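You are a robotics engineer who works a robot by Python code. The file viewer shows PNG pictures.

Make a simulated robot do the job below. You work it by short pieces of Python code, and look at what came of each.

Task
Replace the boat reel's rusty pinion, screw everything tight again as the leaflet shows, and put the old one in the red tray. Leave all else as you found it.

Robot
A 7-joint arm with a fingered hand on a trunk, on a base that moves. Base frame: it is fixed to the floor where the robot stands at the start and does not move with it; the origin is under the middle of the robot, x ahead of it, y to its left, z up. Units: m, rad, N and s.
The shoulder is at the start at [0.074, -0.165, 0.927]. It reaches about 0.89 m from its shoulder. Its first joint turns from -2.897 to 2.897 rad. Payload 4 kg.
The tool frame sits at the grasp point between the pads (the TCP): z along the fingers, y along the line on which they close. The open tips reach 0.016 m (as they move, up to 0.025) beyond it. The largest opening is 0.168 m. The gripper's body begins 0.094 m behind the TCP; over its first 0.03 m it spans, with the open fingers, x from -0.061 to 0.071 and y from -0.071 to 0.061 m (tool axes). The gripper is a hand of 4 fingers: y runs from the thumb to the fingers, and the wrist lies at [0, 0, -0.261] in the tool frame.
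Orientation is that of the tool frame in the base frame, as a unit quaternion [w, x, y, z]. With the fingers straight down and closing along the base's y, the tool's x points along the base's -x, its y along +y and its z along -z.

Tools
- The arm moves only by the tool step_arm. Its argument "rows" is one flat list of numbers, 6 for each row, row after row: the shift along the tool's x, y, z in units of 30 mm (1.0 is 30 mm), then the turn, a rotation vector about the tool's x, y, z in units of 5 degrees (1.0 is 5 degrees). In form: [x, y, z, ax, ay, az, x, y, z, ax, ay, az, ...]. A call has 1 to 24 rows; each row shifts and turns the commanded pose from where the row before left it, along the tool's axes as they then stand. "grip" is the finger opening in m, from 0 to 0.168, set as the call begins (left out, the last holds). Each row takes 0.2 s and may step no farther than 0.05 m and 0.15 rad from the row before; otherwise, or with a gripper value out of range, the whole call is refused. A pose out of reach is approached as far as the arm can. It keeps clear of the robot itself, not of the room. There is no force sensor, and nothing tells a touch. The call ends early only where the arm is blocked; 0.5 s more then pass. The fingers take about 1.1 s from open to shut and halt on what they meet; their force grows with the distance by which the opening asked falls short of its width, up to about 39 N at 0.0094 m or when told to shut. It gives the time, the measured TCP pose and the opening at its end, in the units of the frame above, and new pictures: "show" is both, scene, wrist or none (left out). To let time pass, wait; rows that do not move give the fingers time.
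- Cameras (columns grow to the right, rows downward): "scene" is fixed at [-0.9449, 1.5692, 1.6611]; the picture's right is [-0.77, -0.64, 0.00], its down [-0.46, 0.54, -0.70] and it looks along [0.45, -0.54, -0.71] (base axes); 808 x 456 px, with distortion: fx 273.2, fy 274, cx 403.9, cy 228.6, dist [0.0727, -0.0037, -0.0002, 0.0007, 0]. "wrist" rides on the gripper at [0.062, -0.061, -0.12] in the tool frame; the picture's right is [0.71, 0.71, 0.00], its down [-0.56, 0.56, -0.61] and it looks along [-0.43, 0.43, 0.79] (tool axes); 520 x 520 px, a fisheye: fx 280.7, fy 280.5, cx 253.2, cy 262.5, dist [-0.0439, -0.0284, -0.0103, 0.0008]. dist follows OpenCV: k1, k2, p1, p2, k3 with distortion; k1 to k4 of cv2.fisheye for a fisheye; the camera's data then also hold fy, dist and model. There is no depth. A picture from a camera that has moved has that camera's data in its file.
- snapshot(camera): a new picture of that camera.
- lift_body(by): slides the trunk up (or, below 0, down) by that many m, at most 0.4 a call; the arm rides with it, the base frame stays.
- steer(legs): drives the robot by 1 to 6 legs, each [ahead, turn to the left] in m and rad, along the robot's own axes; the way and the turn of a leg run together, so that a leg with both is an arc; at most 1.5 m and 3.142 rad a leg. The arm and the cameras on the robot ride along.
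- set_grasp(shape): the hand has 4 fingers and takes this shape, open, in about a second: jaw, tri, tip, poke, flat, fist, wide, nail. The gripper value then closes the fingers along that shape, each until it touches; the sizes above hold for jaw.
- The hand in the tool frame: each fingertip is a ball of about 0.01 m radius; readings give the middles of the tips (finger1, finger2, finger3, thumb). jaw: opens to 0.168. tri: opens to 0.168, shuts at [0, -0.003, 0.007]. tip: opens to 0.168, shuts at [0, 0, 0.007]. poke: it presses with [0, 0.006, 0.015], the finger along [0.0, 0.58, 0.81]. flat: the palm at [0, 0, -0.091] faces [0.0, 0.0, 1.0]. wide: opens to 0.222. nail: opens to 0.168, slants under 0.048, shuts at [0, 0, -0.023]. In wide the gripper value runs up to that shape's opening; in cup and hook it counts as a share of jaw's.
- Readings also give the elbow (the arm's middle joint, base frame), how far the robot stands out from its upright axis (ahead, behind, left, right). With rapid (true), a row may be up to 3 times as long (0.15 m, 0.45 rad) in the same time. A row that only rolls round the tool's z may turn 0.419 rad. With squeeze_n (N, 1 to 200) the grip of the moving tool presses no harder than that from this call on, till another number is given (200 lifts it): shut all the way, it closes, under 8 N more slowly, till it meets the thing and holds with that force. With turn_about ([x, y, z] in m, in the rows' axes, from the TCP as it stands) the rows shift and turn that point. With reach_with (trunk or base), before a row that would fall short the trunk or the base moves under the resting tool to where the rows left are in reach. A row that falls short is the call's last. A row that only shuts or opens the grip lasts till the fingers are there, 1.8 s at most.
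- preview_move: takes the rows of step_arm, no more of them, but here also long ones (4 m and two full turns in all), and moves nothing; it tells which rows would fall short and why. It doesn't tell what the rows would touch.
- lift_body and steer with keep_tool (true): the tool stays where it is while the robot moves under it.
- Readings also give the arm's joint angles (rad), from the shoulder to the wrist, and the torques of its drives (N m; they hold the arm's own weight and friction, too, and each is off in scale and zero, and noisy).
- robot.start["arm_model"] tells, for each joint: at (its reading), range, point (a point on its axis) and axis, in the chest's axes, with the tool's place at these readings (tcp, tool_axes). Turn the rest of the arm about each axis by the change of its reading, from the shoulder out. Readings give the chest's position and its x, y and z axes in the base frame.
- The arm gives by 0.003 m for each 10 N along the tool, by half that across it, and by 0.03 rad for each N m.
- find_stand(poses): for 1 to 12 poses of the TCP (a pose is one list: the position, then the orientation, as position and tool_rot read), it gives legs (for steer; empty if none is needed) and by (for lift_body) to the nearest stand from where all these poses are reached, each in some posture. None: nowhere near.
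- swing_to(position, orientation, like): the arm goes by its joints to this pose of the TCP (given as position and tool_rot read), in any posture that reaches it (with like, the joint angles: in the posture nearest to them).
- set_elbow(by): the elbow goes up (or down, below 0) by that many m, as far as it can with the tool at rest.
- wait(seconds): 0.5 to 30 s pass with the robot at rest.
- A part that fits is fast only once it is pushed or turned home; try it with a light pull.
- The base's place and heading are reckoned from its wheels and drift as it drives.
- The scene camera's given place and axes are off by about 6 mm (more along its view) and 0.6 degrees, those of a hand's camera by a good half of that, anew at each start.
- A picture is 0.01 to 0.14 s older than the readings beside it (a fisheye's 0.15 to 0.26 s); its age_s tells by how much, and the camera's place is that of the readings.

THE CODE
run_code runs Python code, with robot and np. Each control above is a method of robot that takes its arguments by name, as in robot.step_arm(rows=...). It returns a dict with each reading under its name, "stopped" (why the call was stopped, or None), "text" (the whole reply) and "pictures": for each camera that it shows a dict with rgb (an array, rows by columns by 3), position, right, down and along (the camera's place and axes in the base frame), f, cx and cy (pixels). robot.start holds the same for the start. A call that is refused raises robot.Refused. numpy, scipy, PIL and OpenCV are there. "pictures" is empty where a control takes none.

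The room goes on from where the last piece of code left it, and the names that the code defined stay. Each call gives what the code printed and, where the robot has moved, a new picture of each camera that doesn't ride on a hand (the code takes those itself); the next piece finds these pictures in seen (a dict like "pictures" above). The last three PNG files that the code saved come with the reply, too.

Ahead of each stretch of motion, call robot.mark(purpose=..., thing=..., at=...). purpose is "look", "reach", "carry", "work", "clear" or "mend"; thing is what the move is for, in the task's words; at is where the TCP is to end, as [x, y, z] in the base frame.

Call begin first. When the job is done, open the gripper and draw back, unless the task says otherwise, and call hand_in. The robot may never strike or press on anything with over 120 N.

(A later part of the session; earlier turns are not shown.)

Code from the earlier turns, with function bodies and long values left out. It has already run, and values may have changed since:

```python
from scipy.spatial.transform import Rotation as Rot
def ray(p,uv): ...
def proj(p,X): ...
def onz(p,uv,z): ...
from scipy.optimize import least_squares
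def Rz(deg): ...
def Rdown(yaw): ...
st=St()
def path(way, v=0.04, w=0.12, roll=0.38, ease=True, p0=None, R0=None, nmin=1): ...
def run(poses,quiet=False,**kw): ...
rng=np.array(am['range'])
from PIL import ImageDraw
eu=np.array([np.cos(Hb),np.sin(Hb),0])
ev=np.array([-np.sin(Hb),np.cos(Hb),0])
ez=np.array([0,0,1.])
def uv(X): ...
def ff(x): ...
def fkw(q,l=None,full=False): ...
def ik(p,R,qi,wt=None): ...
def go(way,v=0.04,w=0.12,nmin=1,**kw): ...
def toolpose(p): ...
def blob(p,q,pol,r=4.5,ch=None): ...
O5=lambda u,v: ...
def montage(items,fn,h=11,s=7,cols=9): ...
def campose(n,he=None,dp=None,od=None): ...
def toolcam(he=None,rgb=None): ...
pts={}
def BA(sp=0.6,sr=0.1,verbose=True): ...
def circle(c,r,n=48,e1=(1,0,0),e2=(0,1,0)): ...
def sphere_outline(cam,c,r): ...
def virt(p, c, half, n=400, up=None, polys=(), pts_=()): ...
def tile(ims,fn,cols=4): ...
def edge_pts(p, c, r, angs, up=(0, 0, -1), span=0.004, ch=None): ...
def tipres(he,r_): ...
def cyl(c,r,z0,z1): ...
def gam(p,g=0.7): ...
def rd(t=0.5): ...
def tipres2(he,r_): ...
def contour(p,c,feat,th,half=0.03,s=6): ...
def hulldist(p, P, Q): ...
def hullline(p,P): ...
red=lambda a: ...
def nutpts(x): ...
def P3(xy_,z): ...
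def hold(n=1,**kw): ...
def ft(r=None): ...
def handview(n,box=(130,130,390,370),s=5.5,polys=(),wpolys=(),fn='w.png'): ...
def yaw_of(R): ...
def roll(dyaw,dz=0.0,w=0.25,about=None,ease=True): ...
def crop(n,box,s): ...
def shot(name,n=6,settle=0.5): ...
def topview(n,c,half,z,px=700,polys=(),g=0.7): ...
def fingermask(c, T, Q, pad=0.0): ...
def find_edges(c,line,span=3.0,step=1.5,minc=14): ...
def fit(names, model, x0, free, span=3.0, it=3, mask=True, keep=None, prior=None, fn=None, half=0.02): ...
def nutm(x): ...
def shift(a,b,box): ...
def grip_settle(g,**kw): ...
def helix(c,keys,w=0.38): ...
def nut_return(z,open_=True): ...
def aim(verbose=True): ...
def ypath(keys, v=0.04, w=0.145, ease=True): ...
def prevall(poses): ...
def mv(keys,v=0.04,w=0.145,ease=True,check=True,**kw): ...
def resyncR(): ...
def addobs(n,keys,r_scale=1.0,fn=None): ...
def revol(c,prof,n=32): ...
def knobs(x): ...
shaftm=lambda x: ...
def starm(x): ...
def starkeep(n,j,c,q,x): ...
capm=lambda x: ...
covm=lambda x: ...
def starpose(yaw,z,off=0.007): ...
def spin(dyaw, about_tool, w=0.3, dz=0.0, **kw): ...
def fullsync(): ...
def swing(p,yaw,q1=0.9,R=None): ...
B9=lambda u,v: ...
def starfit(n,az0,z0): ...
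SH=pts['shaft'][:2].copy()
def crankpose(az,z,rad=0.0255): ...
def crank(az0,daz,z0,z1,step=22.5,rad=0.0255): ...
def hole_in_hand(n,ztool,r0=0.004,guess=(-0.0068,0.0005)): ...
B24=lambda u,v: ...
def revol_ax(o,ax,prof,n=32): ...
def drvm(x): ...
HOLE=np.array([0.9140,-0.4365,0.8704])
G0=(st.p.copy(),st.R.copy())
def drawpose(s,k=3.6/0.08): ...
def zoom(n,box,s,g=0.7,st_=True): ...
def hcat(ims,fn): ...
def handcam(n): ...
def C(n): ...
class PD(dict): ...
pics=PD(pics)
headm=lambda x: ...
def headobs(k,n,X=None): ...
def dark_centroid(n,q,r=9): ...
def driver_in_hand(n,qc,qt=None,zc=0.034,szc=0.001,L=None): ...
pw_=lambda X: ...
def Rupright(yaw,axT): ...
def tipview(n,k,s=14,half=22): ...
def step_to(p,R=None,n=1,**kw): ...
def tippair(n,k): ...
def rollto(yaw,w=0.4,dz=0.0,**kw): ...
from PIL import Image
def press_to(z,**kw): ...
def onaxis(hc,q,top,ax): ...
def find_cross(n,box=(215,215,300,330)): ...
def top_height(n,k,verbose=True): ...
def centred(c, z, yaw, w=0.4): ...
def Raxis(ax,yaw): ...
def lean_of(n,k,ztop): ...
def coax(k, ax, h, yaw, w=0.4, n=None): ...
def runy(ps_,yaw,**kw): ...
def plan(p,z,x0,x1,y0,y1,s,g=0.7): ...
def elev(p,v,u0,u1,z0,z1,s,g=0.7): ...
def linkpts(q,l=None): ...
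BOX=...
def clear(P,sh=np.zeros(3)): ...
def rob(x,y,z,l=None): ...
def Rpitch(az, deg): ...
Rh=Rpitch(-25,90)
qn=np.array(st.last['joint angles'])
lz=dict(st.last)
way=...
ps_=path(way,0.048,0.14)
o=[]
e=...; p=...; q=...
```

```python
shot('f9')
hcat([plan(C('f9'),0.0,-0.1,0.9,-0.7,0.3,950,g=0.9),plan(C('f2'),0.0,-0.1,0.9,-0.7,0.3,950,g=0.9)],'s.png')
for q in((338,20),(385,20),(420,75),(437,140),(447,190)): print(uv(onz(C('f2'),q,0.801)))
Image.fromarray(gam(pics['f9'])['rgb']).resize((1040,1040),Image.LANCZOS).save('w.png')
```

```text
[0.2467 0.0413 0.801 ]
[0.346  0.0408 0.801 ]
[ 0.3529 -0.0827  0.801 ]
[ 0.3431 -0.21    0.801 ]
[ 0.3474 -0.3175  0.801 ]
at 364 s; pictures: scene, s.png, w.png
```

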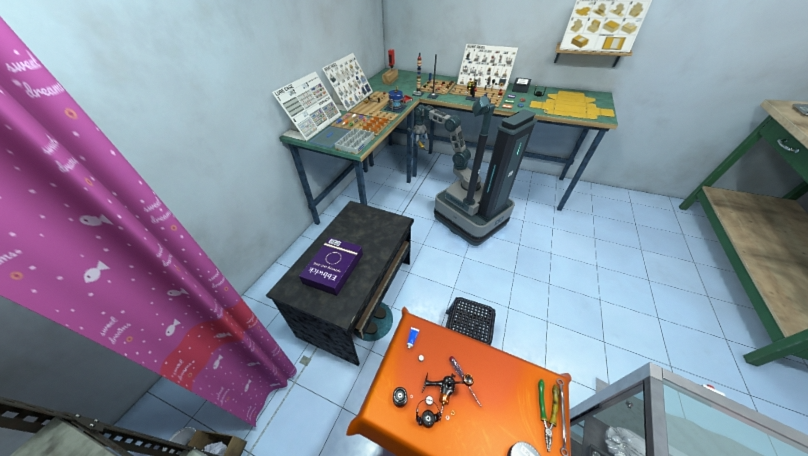

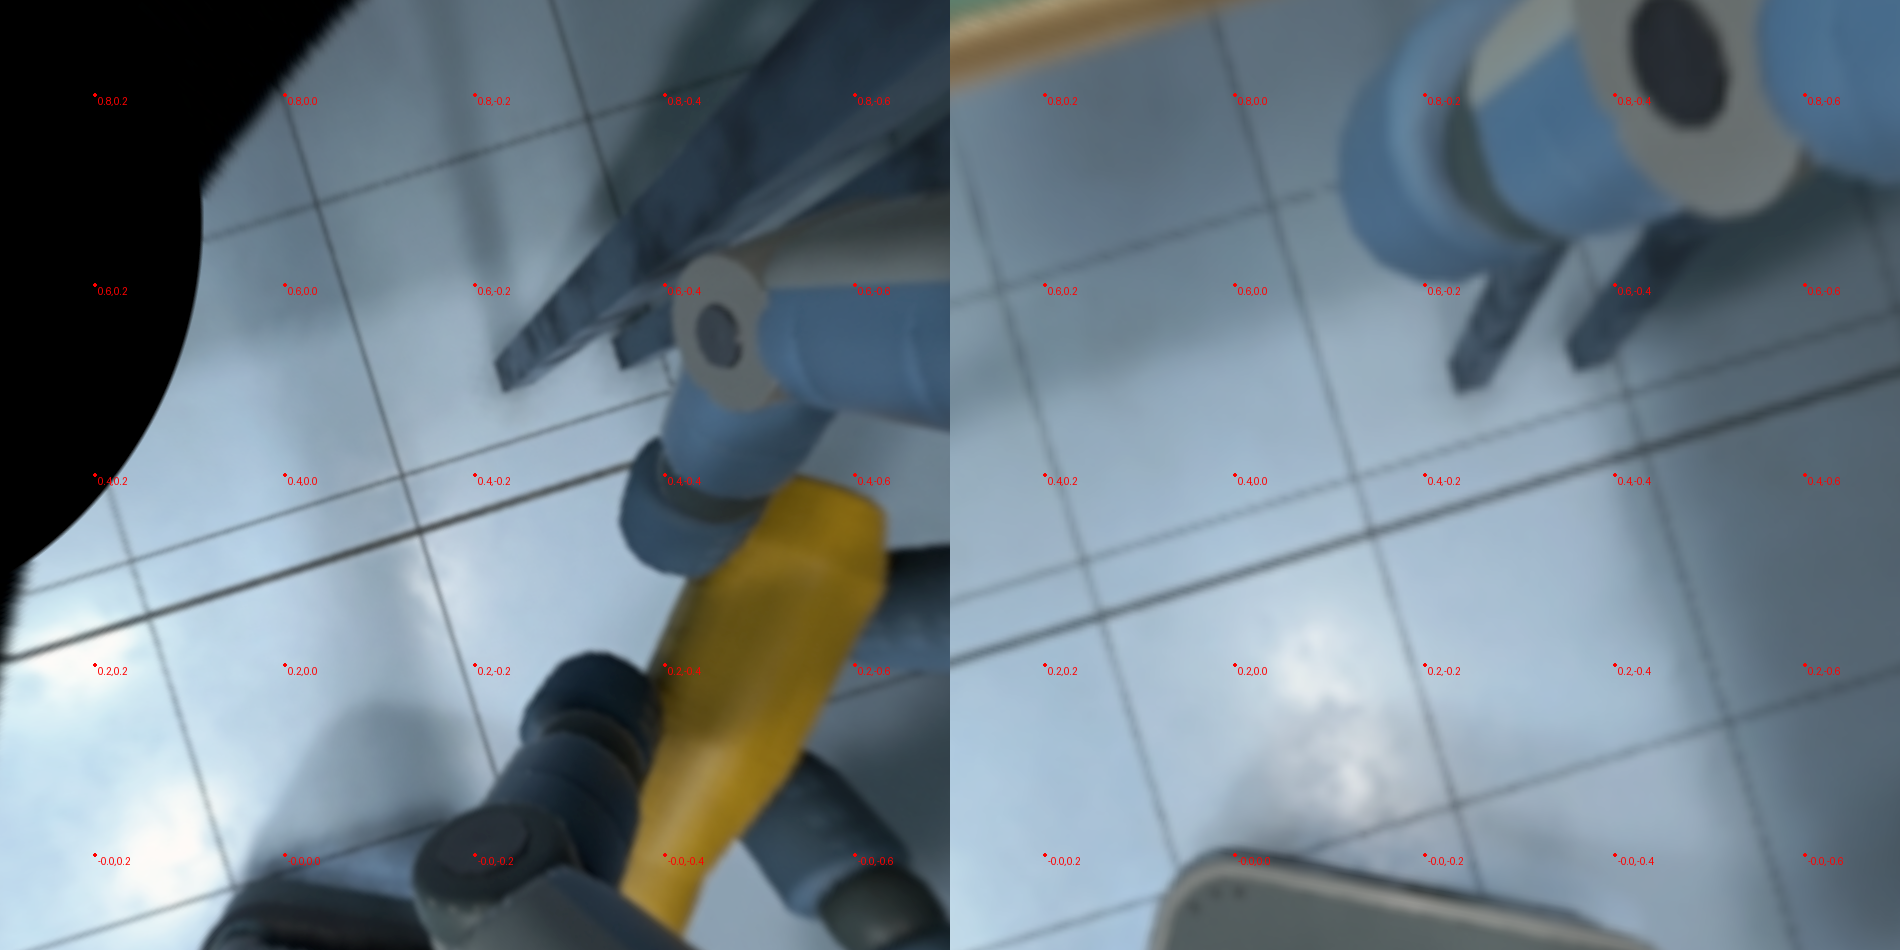

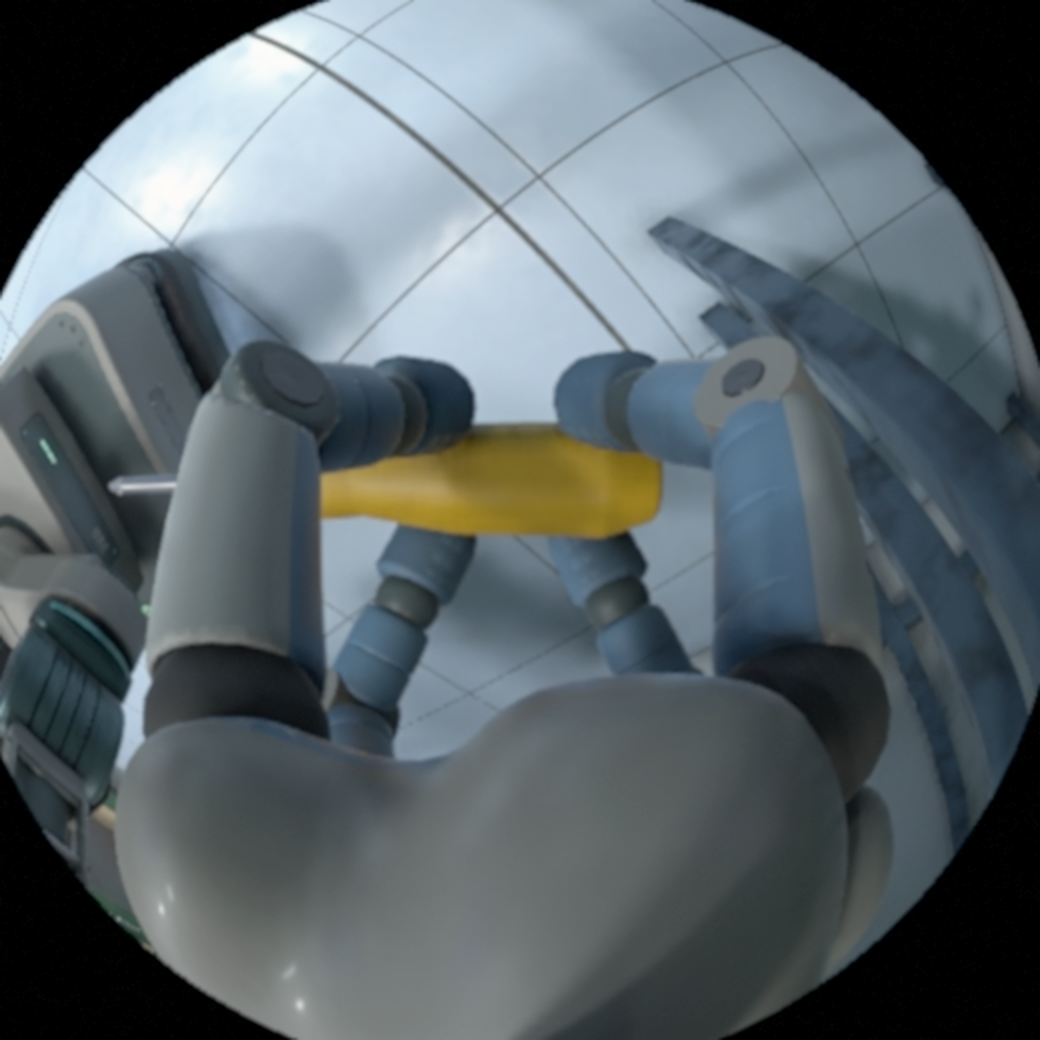

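```python
BOX['benchF']=((0.346,1.0),(-0.444,0.8),(0.72,0.80))
aim(False)
r=go([(rob(0.545,0.06,0.525),Rdown(-160))],v=0.035); print(uv(r['position']))
r=robot.lift_body(by=0.4); st.last=r; print(r['stopped'])
r=robot.lift_body(by=r['trunk travel left (down, up)'][1]-0.001); st.last=r; print(r['stopped'],r['position'],r['joint angles'],r['robot x, y, heading'])
LP=linkpts(r['joint angles']); 
for sh in(0.2,0.3,0.4,0.45):
    L2=LP+rob(sh,0,0)-rob(0,0,0); print('rod',round(min(np.linalg.norm(x-P3([0.531,-0.372],min(x[2],1.087))) for x in L2),3),round(min(np.linalg.norm(x-P3([0.405,-0.43],min(x[2],1.087))) for x in L2),3))
```

```text
t 364.9 pos [0.2776, -0.1551, 0.5249] err mm [ 1.7 -0.7 -0.1] rot err deg [-0.09 -0.13  0.04] grip 0.0434 stopped None
[ 0.2193 -0.2303  0.5249]
None
None [0.2776, -0.1549, 1.1088] [0.267, -0.576, 0.068, 1.593, 0.014, 1.482, 1.354] [-0.2712, -0.1252, -0.164]
rod 0.224 0.277
rod 0.207 0.246
rod 0.223 0.176
rod 0.176 0.155
at 373 s; pictures: scene
```

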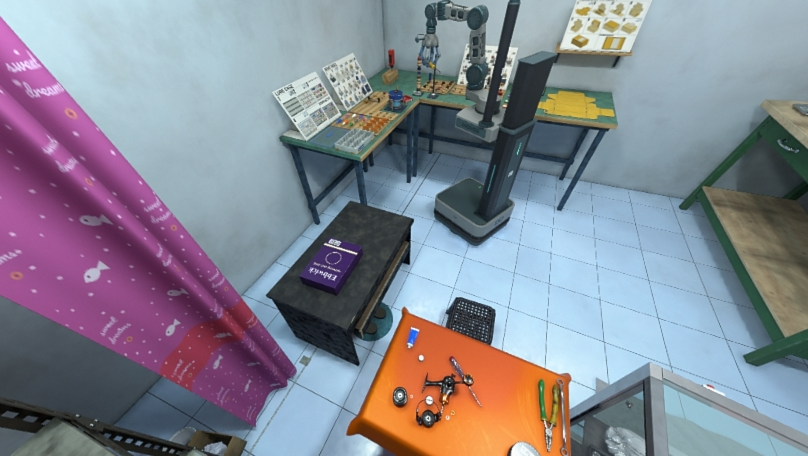

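```python
r=robot.steer(legs=[[0.444,-0.022]]); st.last=r; print(r['text'])
rd(0.5); fullsync(); st.yaw=yaw_of(st.R); print(st.yaw); shot('g1',n=10,settle=0); ft()
print({k:np.round(v,4).tolist() for k,v in pts.items()})
cm=C('g1'); im=Image.fromarray(gam(pics['g1'])['rgb']).resize((1560,1560),Image.LANCZOS); d=ImageDraw.Draw(im)
for k,X in pts.items():
    x,y=(proj(cm,X)+.5)*3-.5; d.line([(x-6,y),(x+6,y)],fill='magenta'); d.line([(x,y-6),(x,y+6)],fill='magenta'); d.text((x+6,y+4),k,fill='white')
im.save('w.png')
```

```text
clock: 376.6
position: [0.7161, -0.2442, 1.1099]
tool_rot: [0.001, 0.987, 0.163, -0.001]
grip_width: 0.0437
shape: jaw
fingertips: [[0.0291, 0.0, 0.0055], [-0.0001, 0.0292, 0.0048], [-0.0281, -0.0008, 0.0055], [0.0004, -0.0275, 0.0056]]
joint angles: [0.267, -0.576, 0.068, 1.592, 0.016, 1.484, 1.354]
joint torques: [0.14, 0.15, -14.45, -6.64, 0.01, -0.01, -0.04]
elbow: [0.4302, -0.2795, 1.3603]
trunk travel left (down, up): [-0.586, 0.004]
robot x, y, heading: [0.1679, -0.2014, -0.18]
stands out: [0.62, 0.26, 0.267, 0.267]
chest position: [0.1682, -0.2039, 1.1007]
chest axes: [[0.9833, -0.1817, -0.0001], [0.1817, 0.9833, -0.0001], [0.0001, 0.0, 1.0]]
-161.2449501701599
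  tips mm [[29.1, 0.0, 5.5], [-0.1, 29.2, 4.8], [-28.1, -0.8, 5.5], [0.4, -27.5, 5.6]] q7 1.354 tq [0.06, -0.05, -14.21, -6.65, -0.07, -0.03, -0.04]
{'P1': [0.646, 0.0207, 0.8106], 'T1': [0.6998, -0.1471, 0.8197], 'T2': [0.6885, -0.1097, 0.8195], 'T3': [0.6773, -0.0723, 0.8192], 'boltBL': [0.5354, 0.0215, 0.8085], 'boltBR': [0.5707, -0.0954, 0.8083], 'boltFL': [0.4185, -0.0138, 0.808], 'boltFR': [0.454, -0.1308, 0.8081], 'pg1': [0.6495, -0.1523, 0.8184], 'pg2': [0.7171, 0.0388, 0.8185], 'pgA': [0.4098, 0.0644, 0.81], 'pgB': [0.4627, 0.0798, 0.8183], 'pgR': [0.809, -0.1786, 0.8094], 'sB': [0.5557, -0.0635, 0.8862], 'sF': [0.4488, -0.0958, 0.8862], 'sL': [0.477, 0.0042, 0.8866], 'shaft': [0.5022, -0.0798, 0.9458]}
at 377 s; pictures: scene, w.png
```

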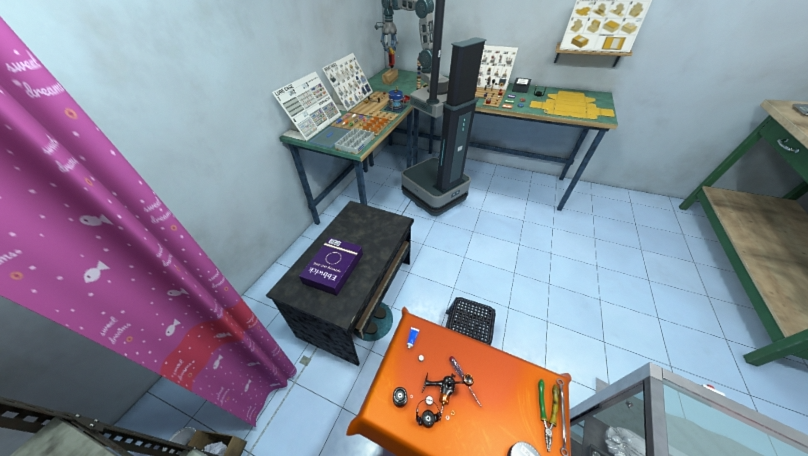

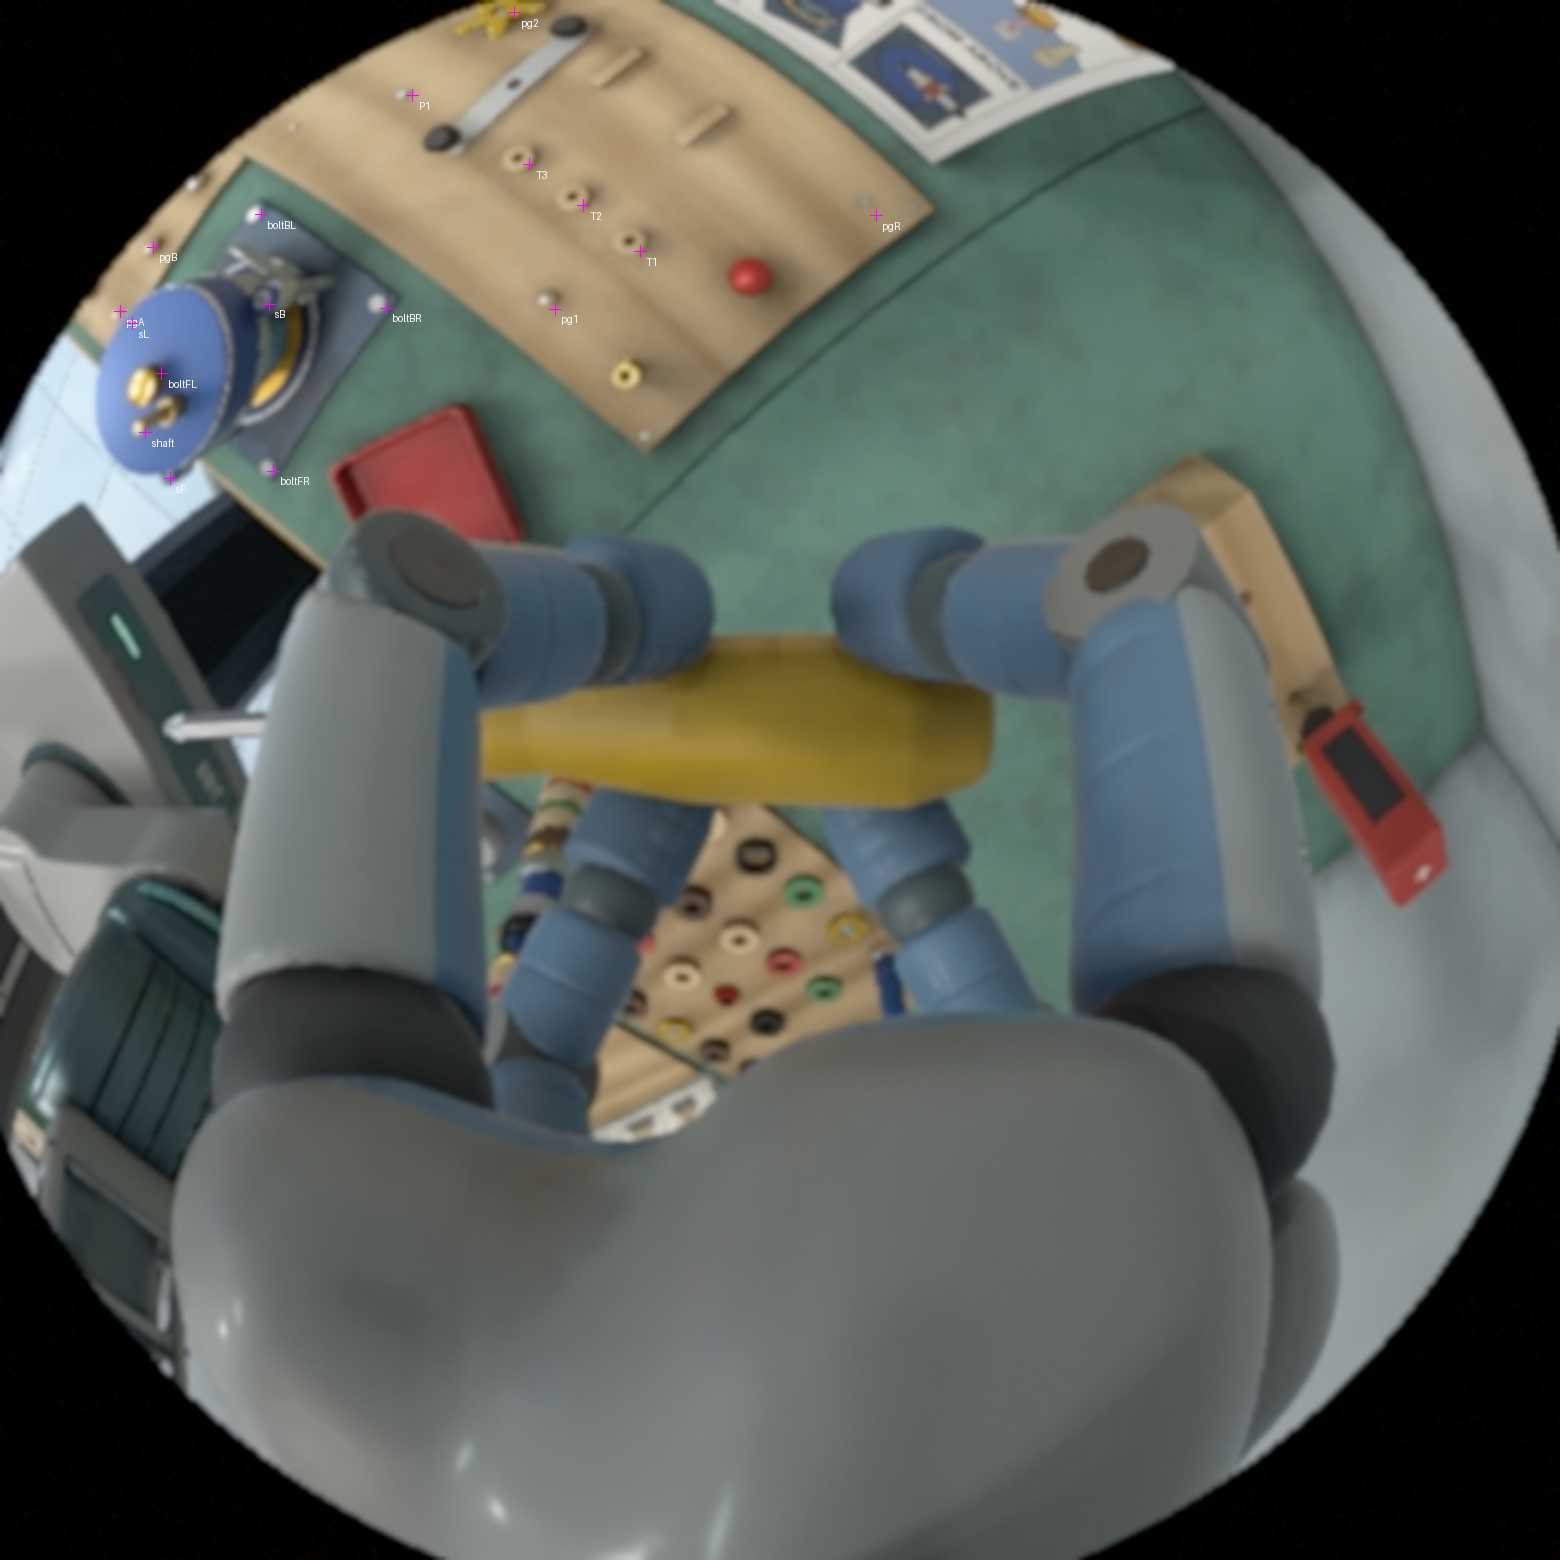

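```python
RED=np.array([0.94,-0.515,0.96])
hcat([virt(gam(C(n)),RED,0.10,600) for n in('g1','d1','d2')],'w.png')
hcat([virt(gam(C(n)),P3([0.915,-0.45],0.86),0.07,600) for n in('g1','d1','d4')],'s.png')
```

```text
at 377 s; pictures: w.png, s.png
```

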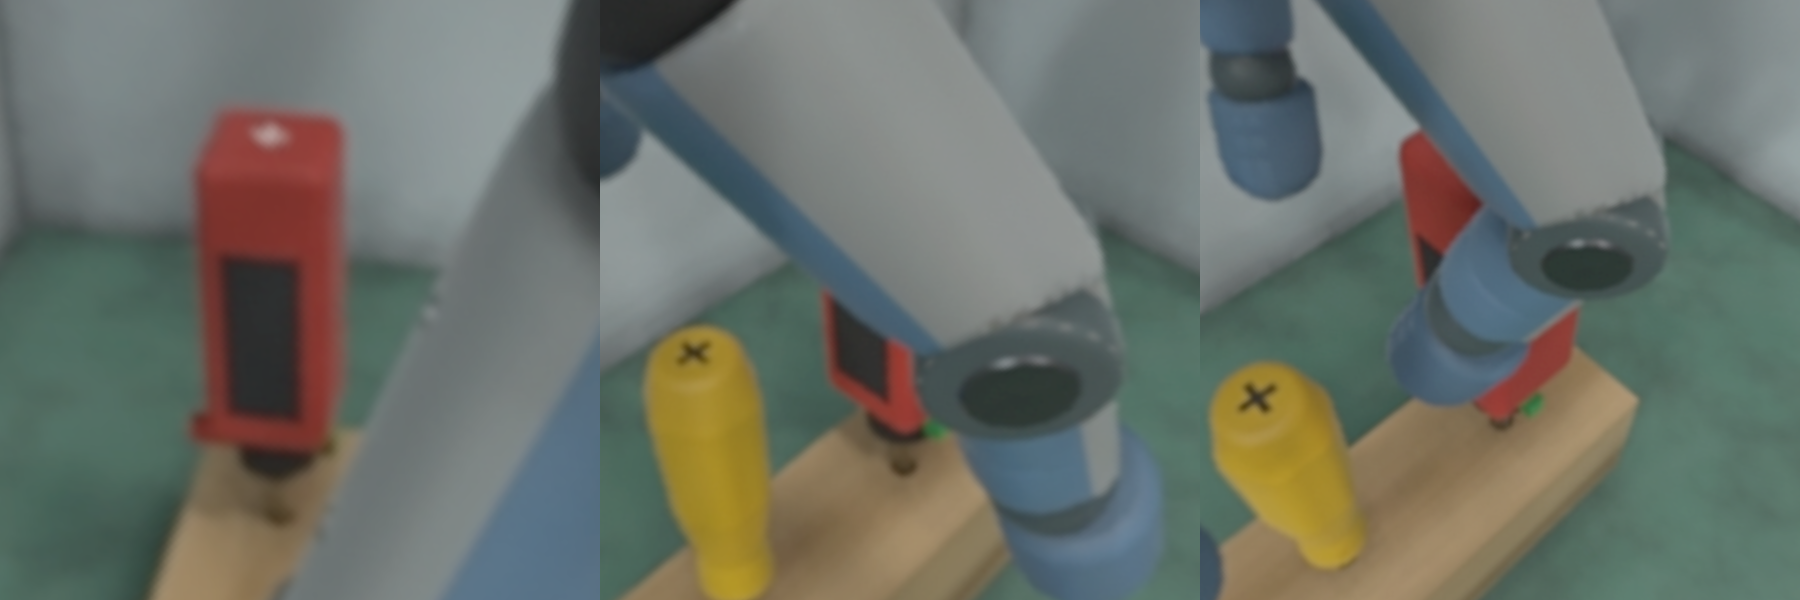

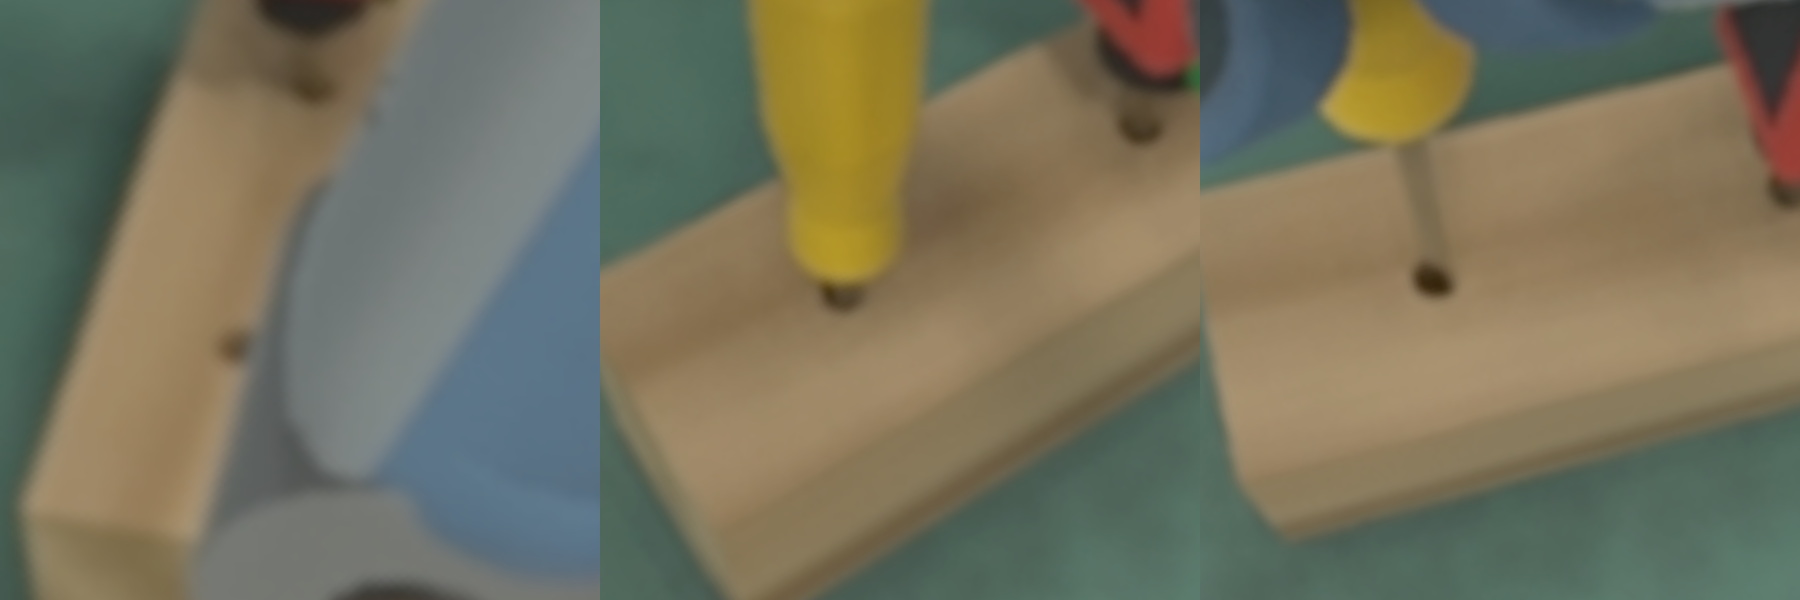

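```python
g={'T1':(629,241),'T2':(572,196),'T3':(518,158),'boltBR':(377,303),'boltBL':(254,214),'boltFR':(267,467)}
ob={}
for k,q in g.items():
    q=(np.array(q)+.5)/3-.5
    for i in range(3): q=blob(pics['g1'],q,1 if k[0]=='b' else -1,4.5)
    ob[k]=q
ob['shaft']=(np.array([139,428])+.5)/3-.5; ob['pg1']=(np.array([546,299])+.5)/3-.5
C0=np.array([0.6,-0.1,0])
def Tf(x,X): return (np.array(X)-C0)@Rz(x[2]).T+C0+np.array([x[0],x[1],0])*1e-3
def regfit(obd):
    # obd: {picture:{landmark:pixel}}; each picture may be off by its reading's noise
    ns=list(obd)
    def f(x):
        o=[]
        for i,n in enumerate(ns):
            dp=x[3+6*i:9+6*i]; c_=campose(n,dp=dp); o+=[dp[:3]/0.5,dp[3:]/0.08]
            for k,q in obd[n].items(): o.append((proj(c_,Tf(x,pts[k]))-q)/(0.25 if k[0] in 'Tb' else 0.6))
        return np.concatenate(o)
    s=least_squares(f,np.zeros(3+6*len(ns)),loss='soft_l1'); sd=np.sqrt(np.diag(np.linalg.inv(s.jac.T@s.jac)))
    print('shift',np.round(s.x[:3],2),'sd',np.round(sd[:3],2),'cost',round(s.cost,1))
    for i,n in enumerate(ns): print(n,np.round(s.x[3+6*i:9+6*i],2),{k:np.round(proj(campose(n,dp=s.x[3+6*i:9+6*i]),Tf(s.x,pts[k]))-q,1).tolist() for k,q in obd[n].items()})
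    return s.x[:3]
REG={'g1':ob}
xs=regfit(REG)
OLDPICS=[n for n in pics if n not in('g1',) and not n.startswith('sc') and n[0]!='f' or n=='f1']
def applyT(x):
    global HOLE,G0,SH,eu,ev
    for k in pts: pts[k]=Tf(x,pts[k])
    HOLE=Tf(x,HOLE); G0=(Tf(x,G0[0]),Rz(x[2])@G0[1]); SH=Tf(x,P3(SH[:2],0))[:len(SH)] if len(SH)==2 else Tf(x,SH)
    TFS.append(np.array(x))
TFS=[]
def old2new(X):
    for x in TFS: X=Tf(x,X)
    return X
print(SH,HOLE); applyT(xs); print(SH,HOLE,pts['sB'])
cm=C('g1'); print(proj(cm,HOLE)*3+1)
```

```text
shift [-2.41  6.97  0.82] sd [0.76 0.7  0.15] cost 2.6
g1 [ 0.   -0.   -0.18 -0.01 -0.04  0.  ] {'T1': [-0.1, 0.1], 'T2': [-0.1, 0.1], 'T3': [0.0, -0.0], 'boltBR': [0.2, -0.1], 'boltBL': [-0.0, -0.1], 'boltFR': [0.4, -0.0], 'shaft': [-0.5, 0.1], 'pg1': [-0.4, 0.2]}
[ 0.5024 -0.0797] [ 0.914  -0.4365  0.8704]
[ 0.4997 -0.0742] [ 0.9164 -0.425   0.8704] [ 0.5527 -0.0572  0.8862]
[1246.8365  600.2654]
at 377 s; pictures: none, as the robot has not moved
```

```python
from scipy.spatial import ConvexHull
def edges_side(n,xs_,y0=195,y1=285):
    rgb=pics[n]['rgb'].astype(float); yl=(rgb[...,0]+rgb[...,1])/2-rgb[...,2]; A=[];B=[]
    for xx in xs_:
        col=yl[y0:y1,xx]; m=col.max(); ii=np.where(col>0.35*m)[0]; i0,i1=ii[0],ii[-1]
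        for i,sg,Lst in((i0,1,A),(i1,-1,B)):
            inn=col[i+3*sg]; out=col[i-4*sg]; th=(inn+out)/2; j=i-4*sg
            while col[j+sg]<th: j+=sg
            Lst.append((xx,y0+j+sg*(th-col[j])/(col[j+sg]-col[j])))
    return np.array(A),np.array(B)
def side_fit(n,qt,qb,Ld=0.182):
    hc=C('@'+n); A,_=edges_side(n,range(242,276,3)); _,B=edges_side(n,range(228,300,3)); Q=np.r_[A,B]
    def geo(x): 
        a_=np.array([np.cos(x[3]),np.sin(x[3]),x[4]]); return np.array(x[:3]),a_/np.linalg.norm(a_)
    def f(x):
        b,a_=geo(x); D=ray(hc,Q); nn=np.cross(D,a_); nn/=np.linalg.norm(nn,axis=1)[:,None]; dist=np.abs(nn@(b-hc['position']))
        s_=np.array([onaxis(hc,q,b,a_)[0] for q in Q]); rr=np.interp(s_,[0,0.016,0.057,0.08],[0.0105,0.0142,0.0137,0.0102])*x[5]
        return np.r_[(dist-rr)*1000/0.25,(proj(hc,b+a_*x[6])-qt)/0.4,(proj(hc,b+np.array([-.4,-.4,.8])*0)[0]-qb)/1.0,(x[5]-1)/0.015,(x[6]-Ld)/0.002]
    s=least_squares(f,[-0.027,0.027,-0.003,np.radians(-45),0,1,Ld],x_scale=[1e-3]*3+[1e-2]*3+[1e-3]); b,a_=geo(s.x); tp=b+a_*s.x[6]
    print(n,'butt',b,'axis',a_,'scale',round(s.x[5],3),'L',round(s.x[6],4),'tip',tp,'rms',np.std(s.fun).round(2)); return b,a_,tp
hcat([zoom('g1',(40,225,100,260),16),zoom('g1',(290,205,350,275),8)],'w.png')
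b_,a_,tp_=side_fit('g1',(54.3,242.6),329.5)
b6,a6,t6=side_fit('f6',(20+157/4.6-.5,130+533/4.6-.5),325.5); cm=C('f6'); Fm=np.diag([-1.,1,-1]); print('floor check',cm['tcp']+cm['Rt']@Fm@b6,cm['tcp']+cm['Rt']@Fm@t6)
```

```text
Traceback (most recent call last):
  File "code148", line 22, in <module>
    b_,a_,tp_=side_fit('g1',(54.3,242.6),329.5)
              ~~~~~~~~^^^^^^^^^^^^^^^^^^^^^^^^^
  File "code148", line 12, in side_fit
    hc=C('@'+n); A,_=edges_side(n,range(242,276,3)); _,B=edges_side(n,range(228,300,3)); Q=np.r_[A,B]
                     ~~~~~~~~~~^^^^^^^^^^^^^^^^^^^^
  File "code148", line 7, in edges_side
    inn=col[i+3*sg]; out=col[i-4*sg]; th=(inn+out)/2; j=i-4*sg
                         ~~~^^^^^^^^
IndexError: index 93 is out of bounds for axis 0 with size 90
at 377 s; pictures: w.png
```

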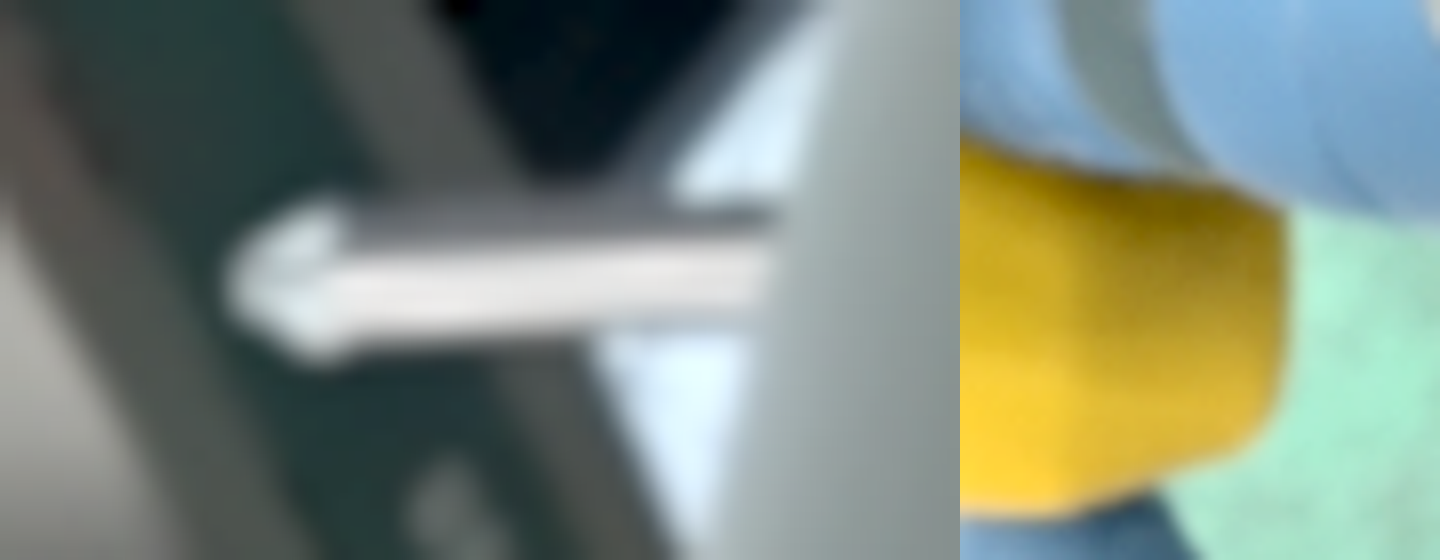

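```python
def edges_side(n,xs_,yc=240):
    rgb=pics[n]['rgb'].astype(float); yl=((rgb[...,0]+rgb[...,1])/2-rgb[...,2])/(rgb.sum(2)/3+5); y2=(rgb[...,0]+rgb[...,1])/2-rgb[...,2]; A=[];B=[]
    for xx in xs_:
        col=yl[:,xx]; m=col[yc]; 
        for sg,Lst in((-1,A),(1,B)):
            i=yc
            while col[i+sg]>0.6*m: i+=sg
            c2=y2[:,xx]; th=(c2[i-3*sg]+c2[i+4*sg])/2; j=i-3*sg
            while c2[j+sg]>th and abs(j-i)<5: j+=sg
            Lst.append((xx,j+sg*(c2[j]-th)/(c2[j]-c2[j+sg])))
    return np.array(A),np.array(B)
Fm=np.diag([-1.,1,-1])
b_,a_,tp_=side_fit('g1',(53.6,242.6),331)
side_fit('f9',(53.6,242.8),331)
b6,a6,t6=side_fit('f6',(20+157/4.6-.5,130+533/4.6-.5),326.5); cm=C('f6'); print('floor check',cm['tcp']+cm['Rt']@Fm@b6,cm['tcp']+cm['Rt']@Fm@t6)
```

```text
g1 butt [-0.0325  0.0205  0.0085] axis [ 0.7413 -0.6633 -0.1025] scale 1.0 L 0.1817 tip [ 0.1022 -0.1    -0.0101] rms 0.5
f9 butt [-0.0286  0.0309 -0.0041] axis [ 0.7004 -0.7135 -0.0164] scale 0.994 L 0.182 tip [ 0.0989 -0.0989 -0.0071] rms 0.82
f6 butt [-0.0291  0.0252 -0.0022] axis [ 0.7303 -0.6821 -0.0384] scale 1.001 L 0.1818 tip [ 0.1037 -0.0989 -0.0092] rms 0.25
floor check [ 0.3701 -0.8485  0.019 ] [ 0.2392 -0.9746  0.0128]
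at 377 s; pictures: none, as the robot has not moved
```

```python
axS=Fm@np.array([0.72,-0.69,-0.05]); axS/=np.linalg.norm(axS); hc=C('@g1'); dd=ray(hc,(53.6,242.6)); tipS=Fm@(hc['position']+dd*(-0.008-hc['position'][2])/dd[2]); print(tipS,np.linalg.norm(tipS))
def Rside(az):
    R=Rpitch(az,90); a=R@axS; v=np.cross(a,-ez); return Rot.from_rotvec(v/np.linalg.norm(v)*np.arcsin(np.linalg.norm(v))).as_matrix()@R
AZH=-30; Rs=Rside(AZH); Pa=HOLE+[0,0,0.015]-Rs@tipS; print(Pa)
way=[(np.array([0.83,-0.335,1.105]),Rpitch(-29,48)),(Pa+[-0.006,0.004,0.03],Rs),(Pa,Rs)]
ps_=path(way,0.035,0.13); prevall(ps_); print(len(ps_))
RODS=[old2new(np.array([0.531,-0.372,1.087])),old2new(np.array([0.405,-0.43,1.087]))]
def rodclear(LP): return [round(min(np.linalg.norm(x-P3(R_[:2],min(x[2],1.087))) for x in LP),3) for R_ in RODS]
q=np.array(st.last['joint angles'])
for i,(p,R) in enumerate(ps_+[(Pa-[0,0,0.04],Rs),(Pa-[0,0,0.08],Rs)]):
    q,e=ik(p,R,q,[.1]*7)
    if i%3==0 or i>=len(ps_)-1: print(i,np.round(q,2),round(e,1),rodclear(linkpts(q)),'tip',np.round(p+R@tipS,3))
```

```text
[-0.0996 -0.0994  0.008 ] 0.1409246384260876
[ 0.9142 -0.427   1.0263]
14
0 [ 0.23 -0.59  0.04  1.62  0.28  1.42  1.15] 0.0 [np.float64(0.175), np.float64(0.147)] tip [ 0.599 -0.189  1.093]
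3 [ 0.21 -0.65 -0.06  1.84  0.54  0.96  1.02] 0.0 [np.float64(0.176), np.float64(0.15)] tip [ 0.667 -0.235  1.04 ]
6 [ 0.23 -0.7  -0.07  2.07  0.61  0.41  1.12] 0.0 [np.float64(0.175), np.float64(0.148)] tip [ 0.75  -0.291  0.996]
9 [ 0.26 -0.7   0.18  2.27  0.75 -0.29  1.39] 0.0 [np.float64(0.174), np.float64(0.143)] tip [ 0.836 -0.361  0.944]
12 [ 0.26 -0.64  0.74  2.13  1.21 -0.79  1.93] 0.0 [np.float64(0.148), np.float64(0.143)] tip [ 0.914 -0.423  0.897]
13 [ 0.26 -0.64  0.79  2.11  1.23 -0.8   1.97] 0.0 [np.float64(0.144), np.float64(0.143)] tip [ 0.916 -0.425  0.885]
14 [ 0.27 -0.65  0.96  2.04  1.34 -0.82  2.12] 0.0 [np.float64(0.132), np.float64(0.142)] tip [ 0.916 -0.425  0.845]
15 [ 0.28 -0.67  1.13  1.94  1.42 -0.83  2.22] 0.0 [np.float64(0.122), np.float64(0.141)] tip [ 0.916 -0.425  0.805]
at 377 s; pictures: scene
```

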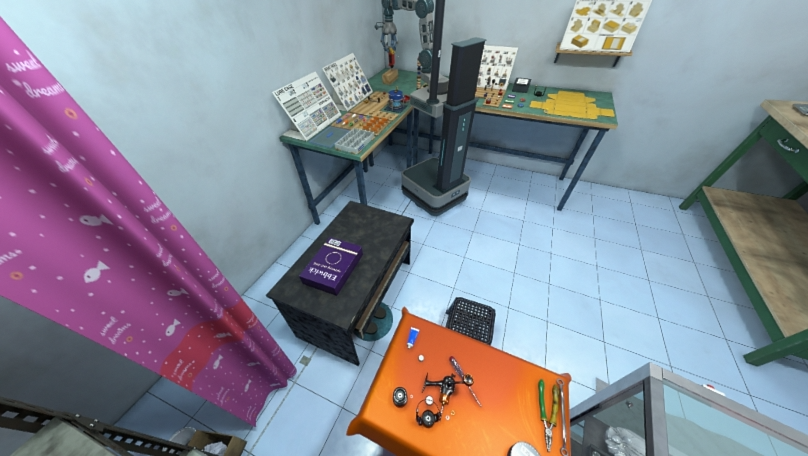

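```python
AZH=-22; Rs=Rside(AZH); Pa=HOLE+[0,0,0.015]-Rs@tipS; print(Pa)
way=[(np.array([0.83,-0.335,1.105]),Rpitch(-24,48)),(Pa+[-0.006,0.003,0.03],Rs),(Pa,Rs)]
ps_=path(way,0.035,0.13); prevall(ps_); print(len(ps_))
q=np.array(st.last['joint angles']); okk=True
for i,(p,R) in enumerate(ps_+[(Pa-[0,0,0.04],Rs),(Pa-[0,0,0.08],Rs)]):
    q,e=ik(p,R,q,[.1]*7); rc=rodclear(linkpts(q)); okk&=min(rc)>0.10
    if i>=len(ps_)-1: print(i,np.round(q,2),round(e,1),rc)
if okk:
    robot.mark(purpose='mend',thing='stand the screwdriver in its holder',at=[float(x) for x in Pa-[0,0,0.08]])
    r=run(ps_); print(r['joint angles'])
    shot('g2',n=8); ft(); cm=C('g2'); print(proj(cm,HOLE))
    hcat([Image.fromarray(gam(pics['g2'])['rgb']).resize((900,900),Image.LANCZOS),zoom('g2',(25,215,85,275),15)],'w.png')
```

```text
[ 0.9145 -0.4272  1.0263]
14
13 [ 0.26 -0.51  0.72  2.19  1.05 -1.04  1.81] 0.0 [np.float64(0.142), np.float64(0.144)]
14 [ 0.25 -0.53  0.94  2.11  1.29 -1.07  2.08] 0.0 [np.float64(0.126), np.float64(0.144)]
15 [ 0.   -0.15  1.13  2.02  1.47 -1.22  2.28] 0.0 [np.float64(0.13), np.float64(0.181)]
t 380.5 pos [0.9147, -0.4275, 1.0256] err mm [ 0.2 -0.3 -0.7] rot err deg [ 0.04 -0.02  0.35] grip 0.0438 stopped None
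[0.295, -0.562, 0.733, 2.178, 1.059, -1.031, 1.822]
  tips mm [[29.1, 0.0, 5.5], [-0.1, 29.2, 4.8], [-28.1, -0.8, 5.5], [0.4, -27.5, 5.6]] q7 1.822 tq [0.11, 0.1, -20.91, -4.1, 1.71, -0.7, 0.03]
[ 41.7638 243.4113]
at 381 s; pictures: scene, w.png
```

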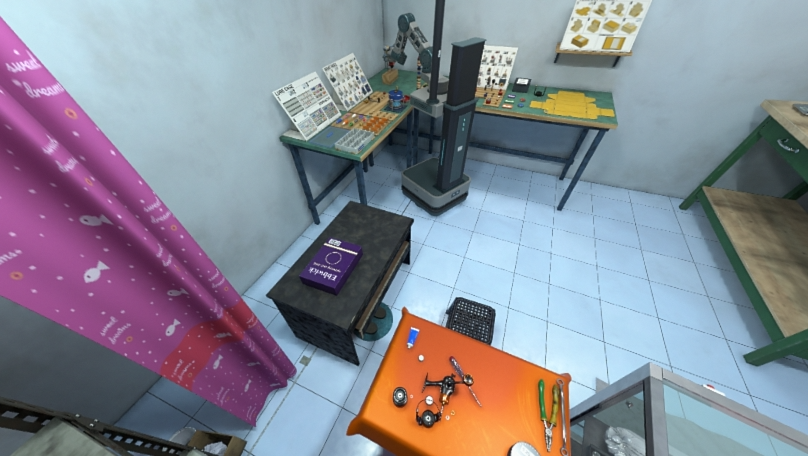

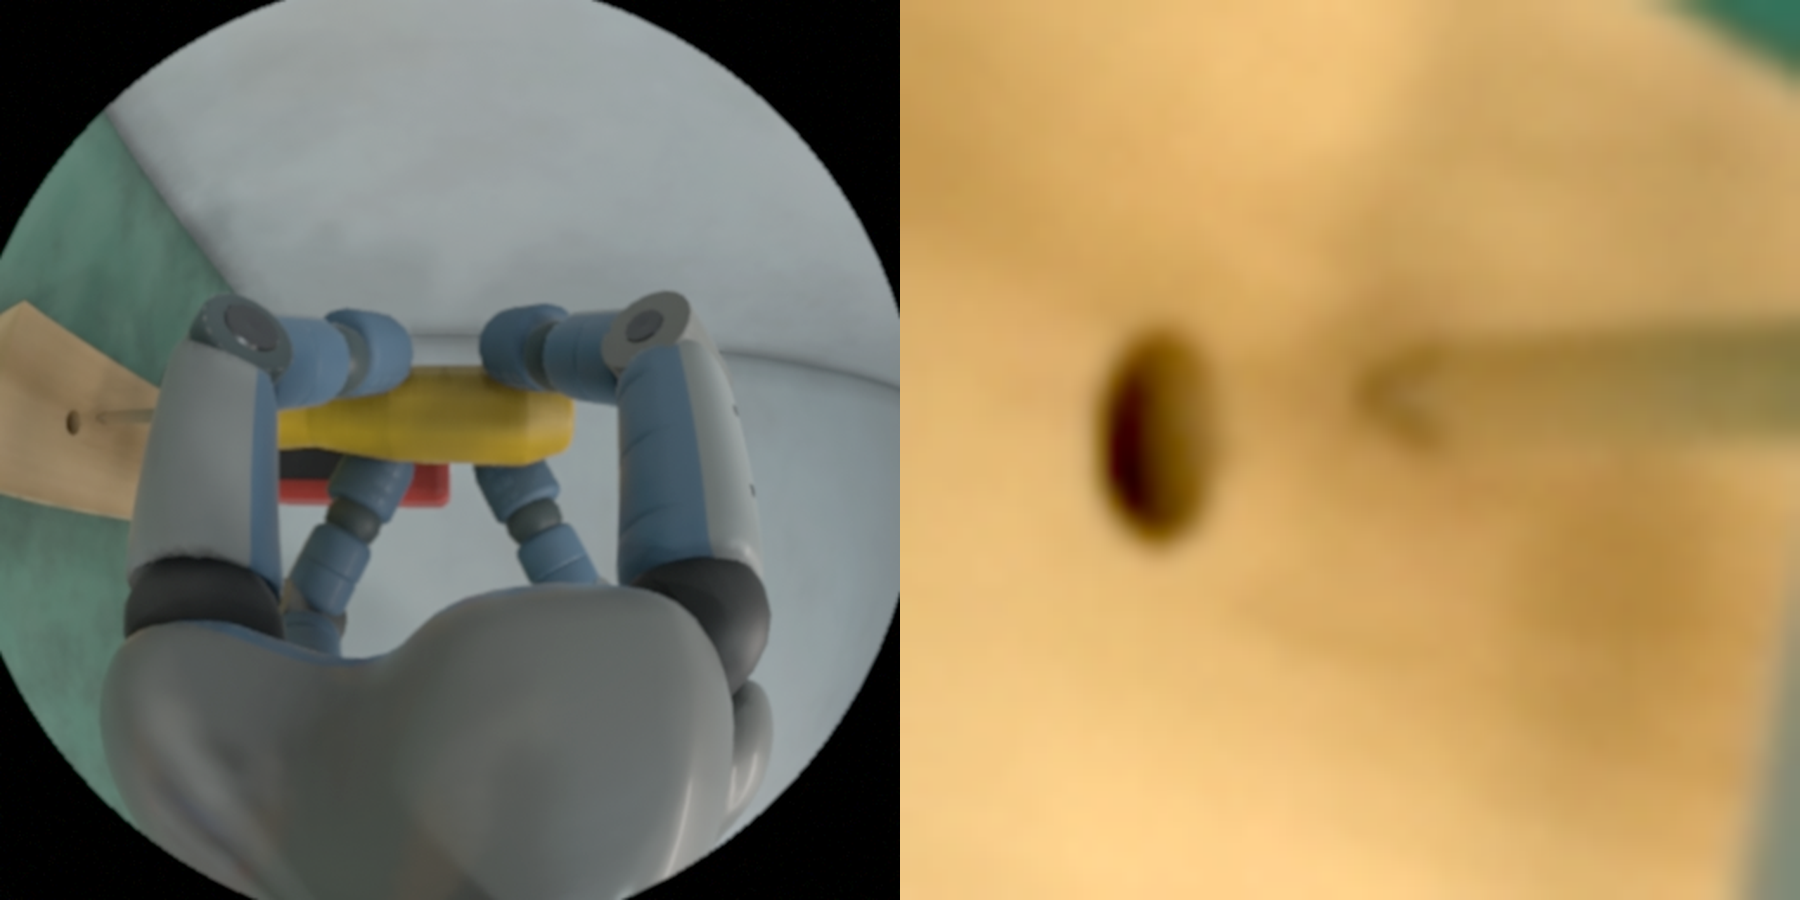

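```python
hc=C('@g2'); dd=ray(hc,(54.3,240.7)); tipS=Fm@(hc['position']+dd*(-0.008-hc['position'][2])/dd[2]); print(tipS)
cm=C('g2'); HOLE=onz(cm,(41.7,243.6),HOLE[2]); err=(cm['tcp']+cm['Rt']@tipS)-(st.p+st.R@tipS); print(HOLE,'tip now',cm['tcp']+cm['Rt']@tipS,err)
Pm=HOLE-Rs@tipS-err*0.7
aim(False); ps_=[(Pm+[0,0,h],Rs) for h in(0.009,0.002,-0.005,-0.011)]
r=run(ps_); shot('g3',n=6); ft(); cm=C('g3'); print(proj(cm,HOLE))
hcat([zoom(n,(25,215,95,275),13) for n in('g2','g3')],'w.png')
```

```text
[-0.0974 -0.0993  0.008 ]
[ 0.9162 -0.425   0.8704] tip now [ 0.9174 -0.4239  0.8867] [ 0.0003 -0.0003 -0.0003]
t 382.2 pos [0.9119, -0.4262, 1.0177] err mm [-1.5  2.2 18.8] rot err deg [-1.1  -1.5   0.35] grip 0.0434 stopped None
  tips mm [[28.7, 0.7, 6.2], [-0.4, 28.1, 4.7], [-26.8, -0.1, 4.8], [0.3, -25.4, 3.9]] q7 1.99 tq [0.19, 0.24, 8.67, 7.48, -6.05, 2.43, 0.1]
[ 45.986  243.8994]
at 383 s; pictures: scene, w.png
```

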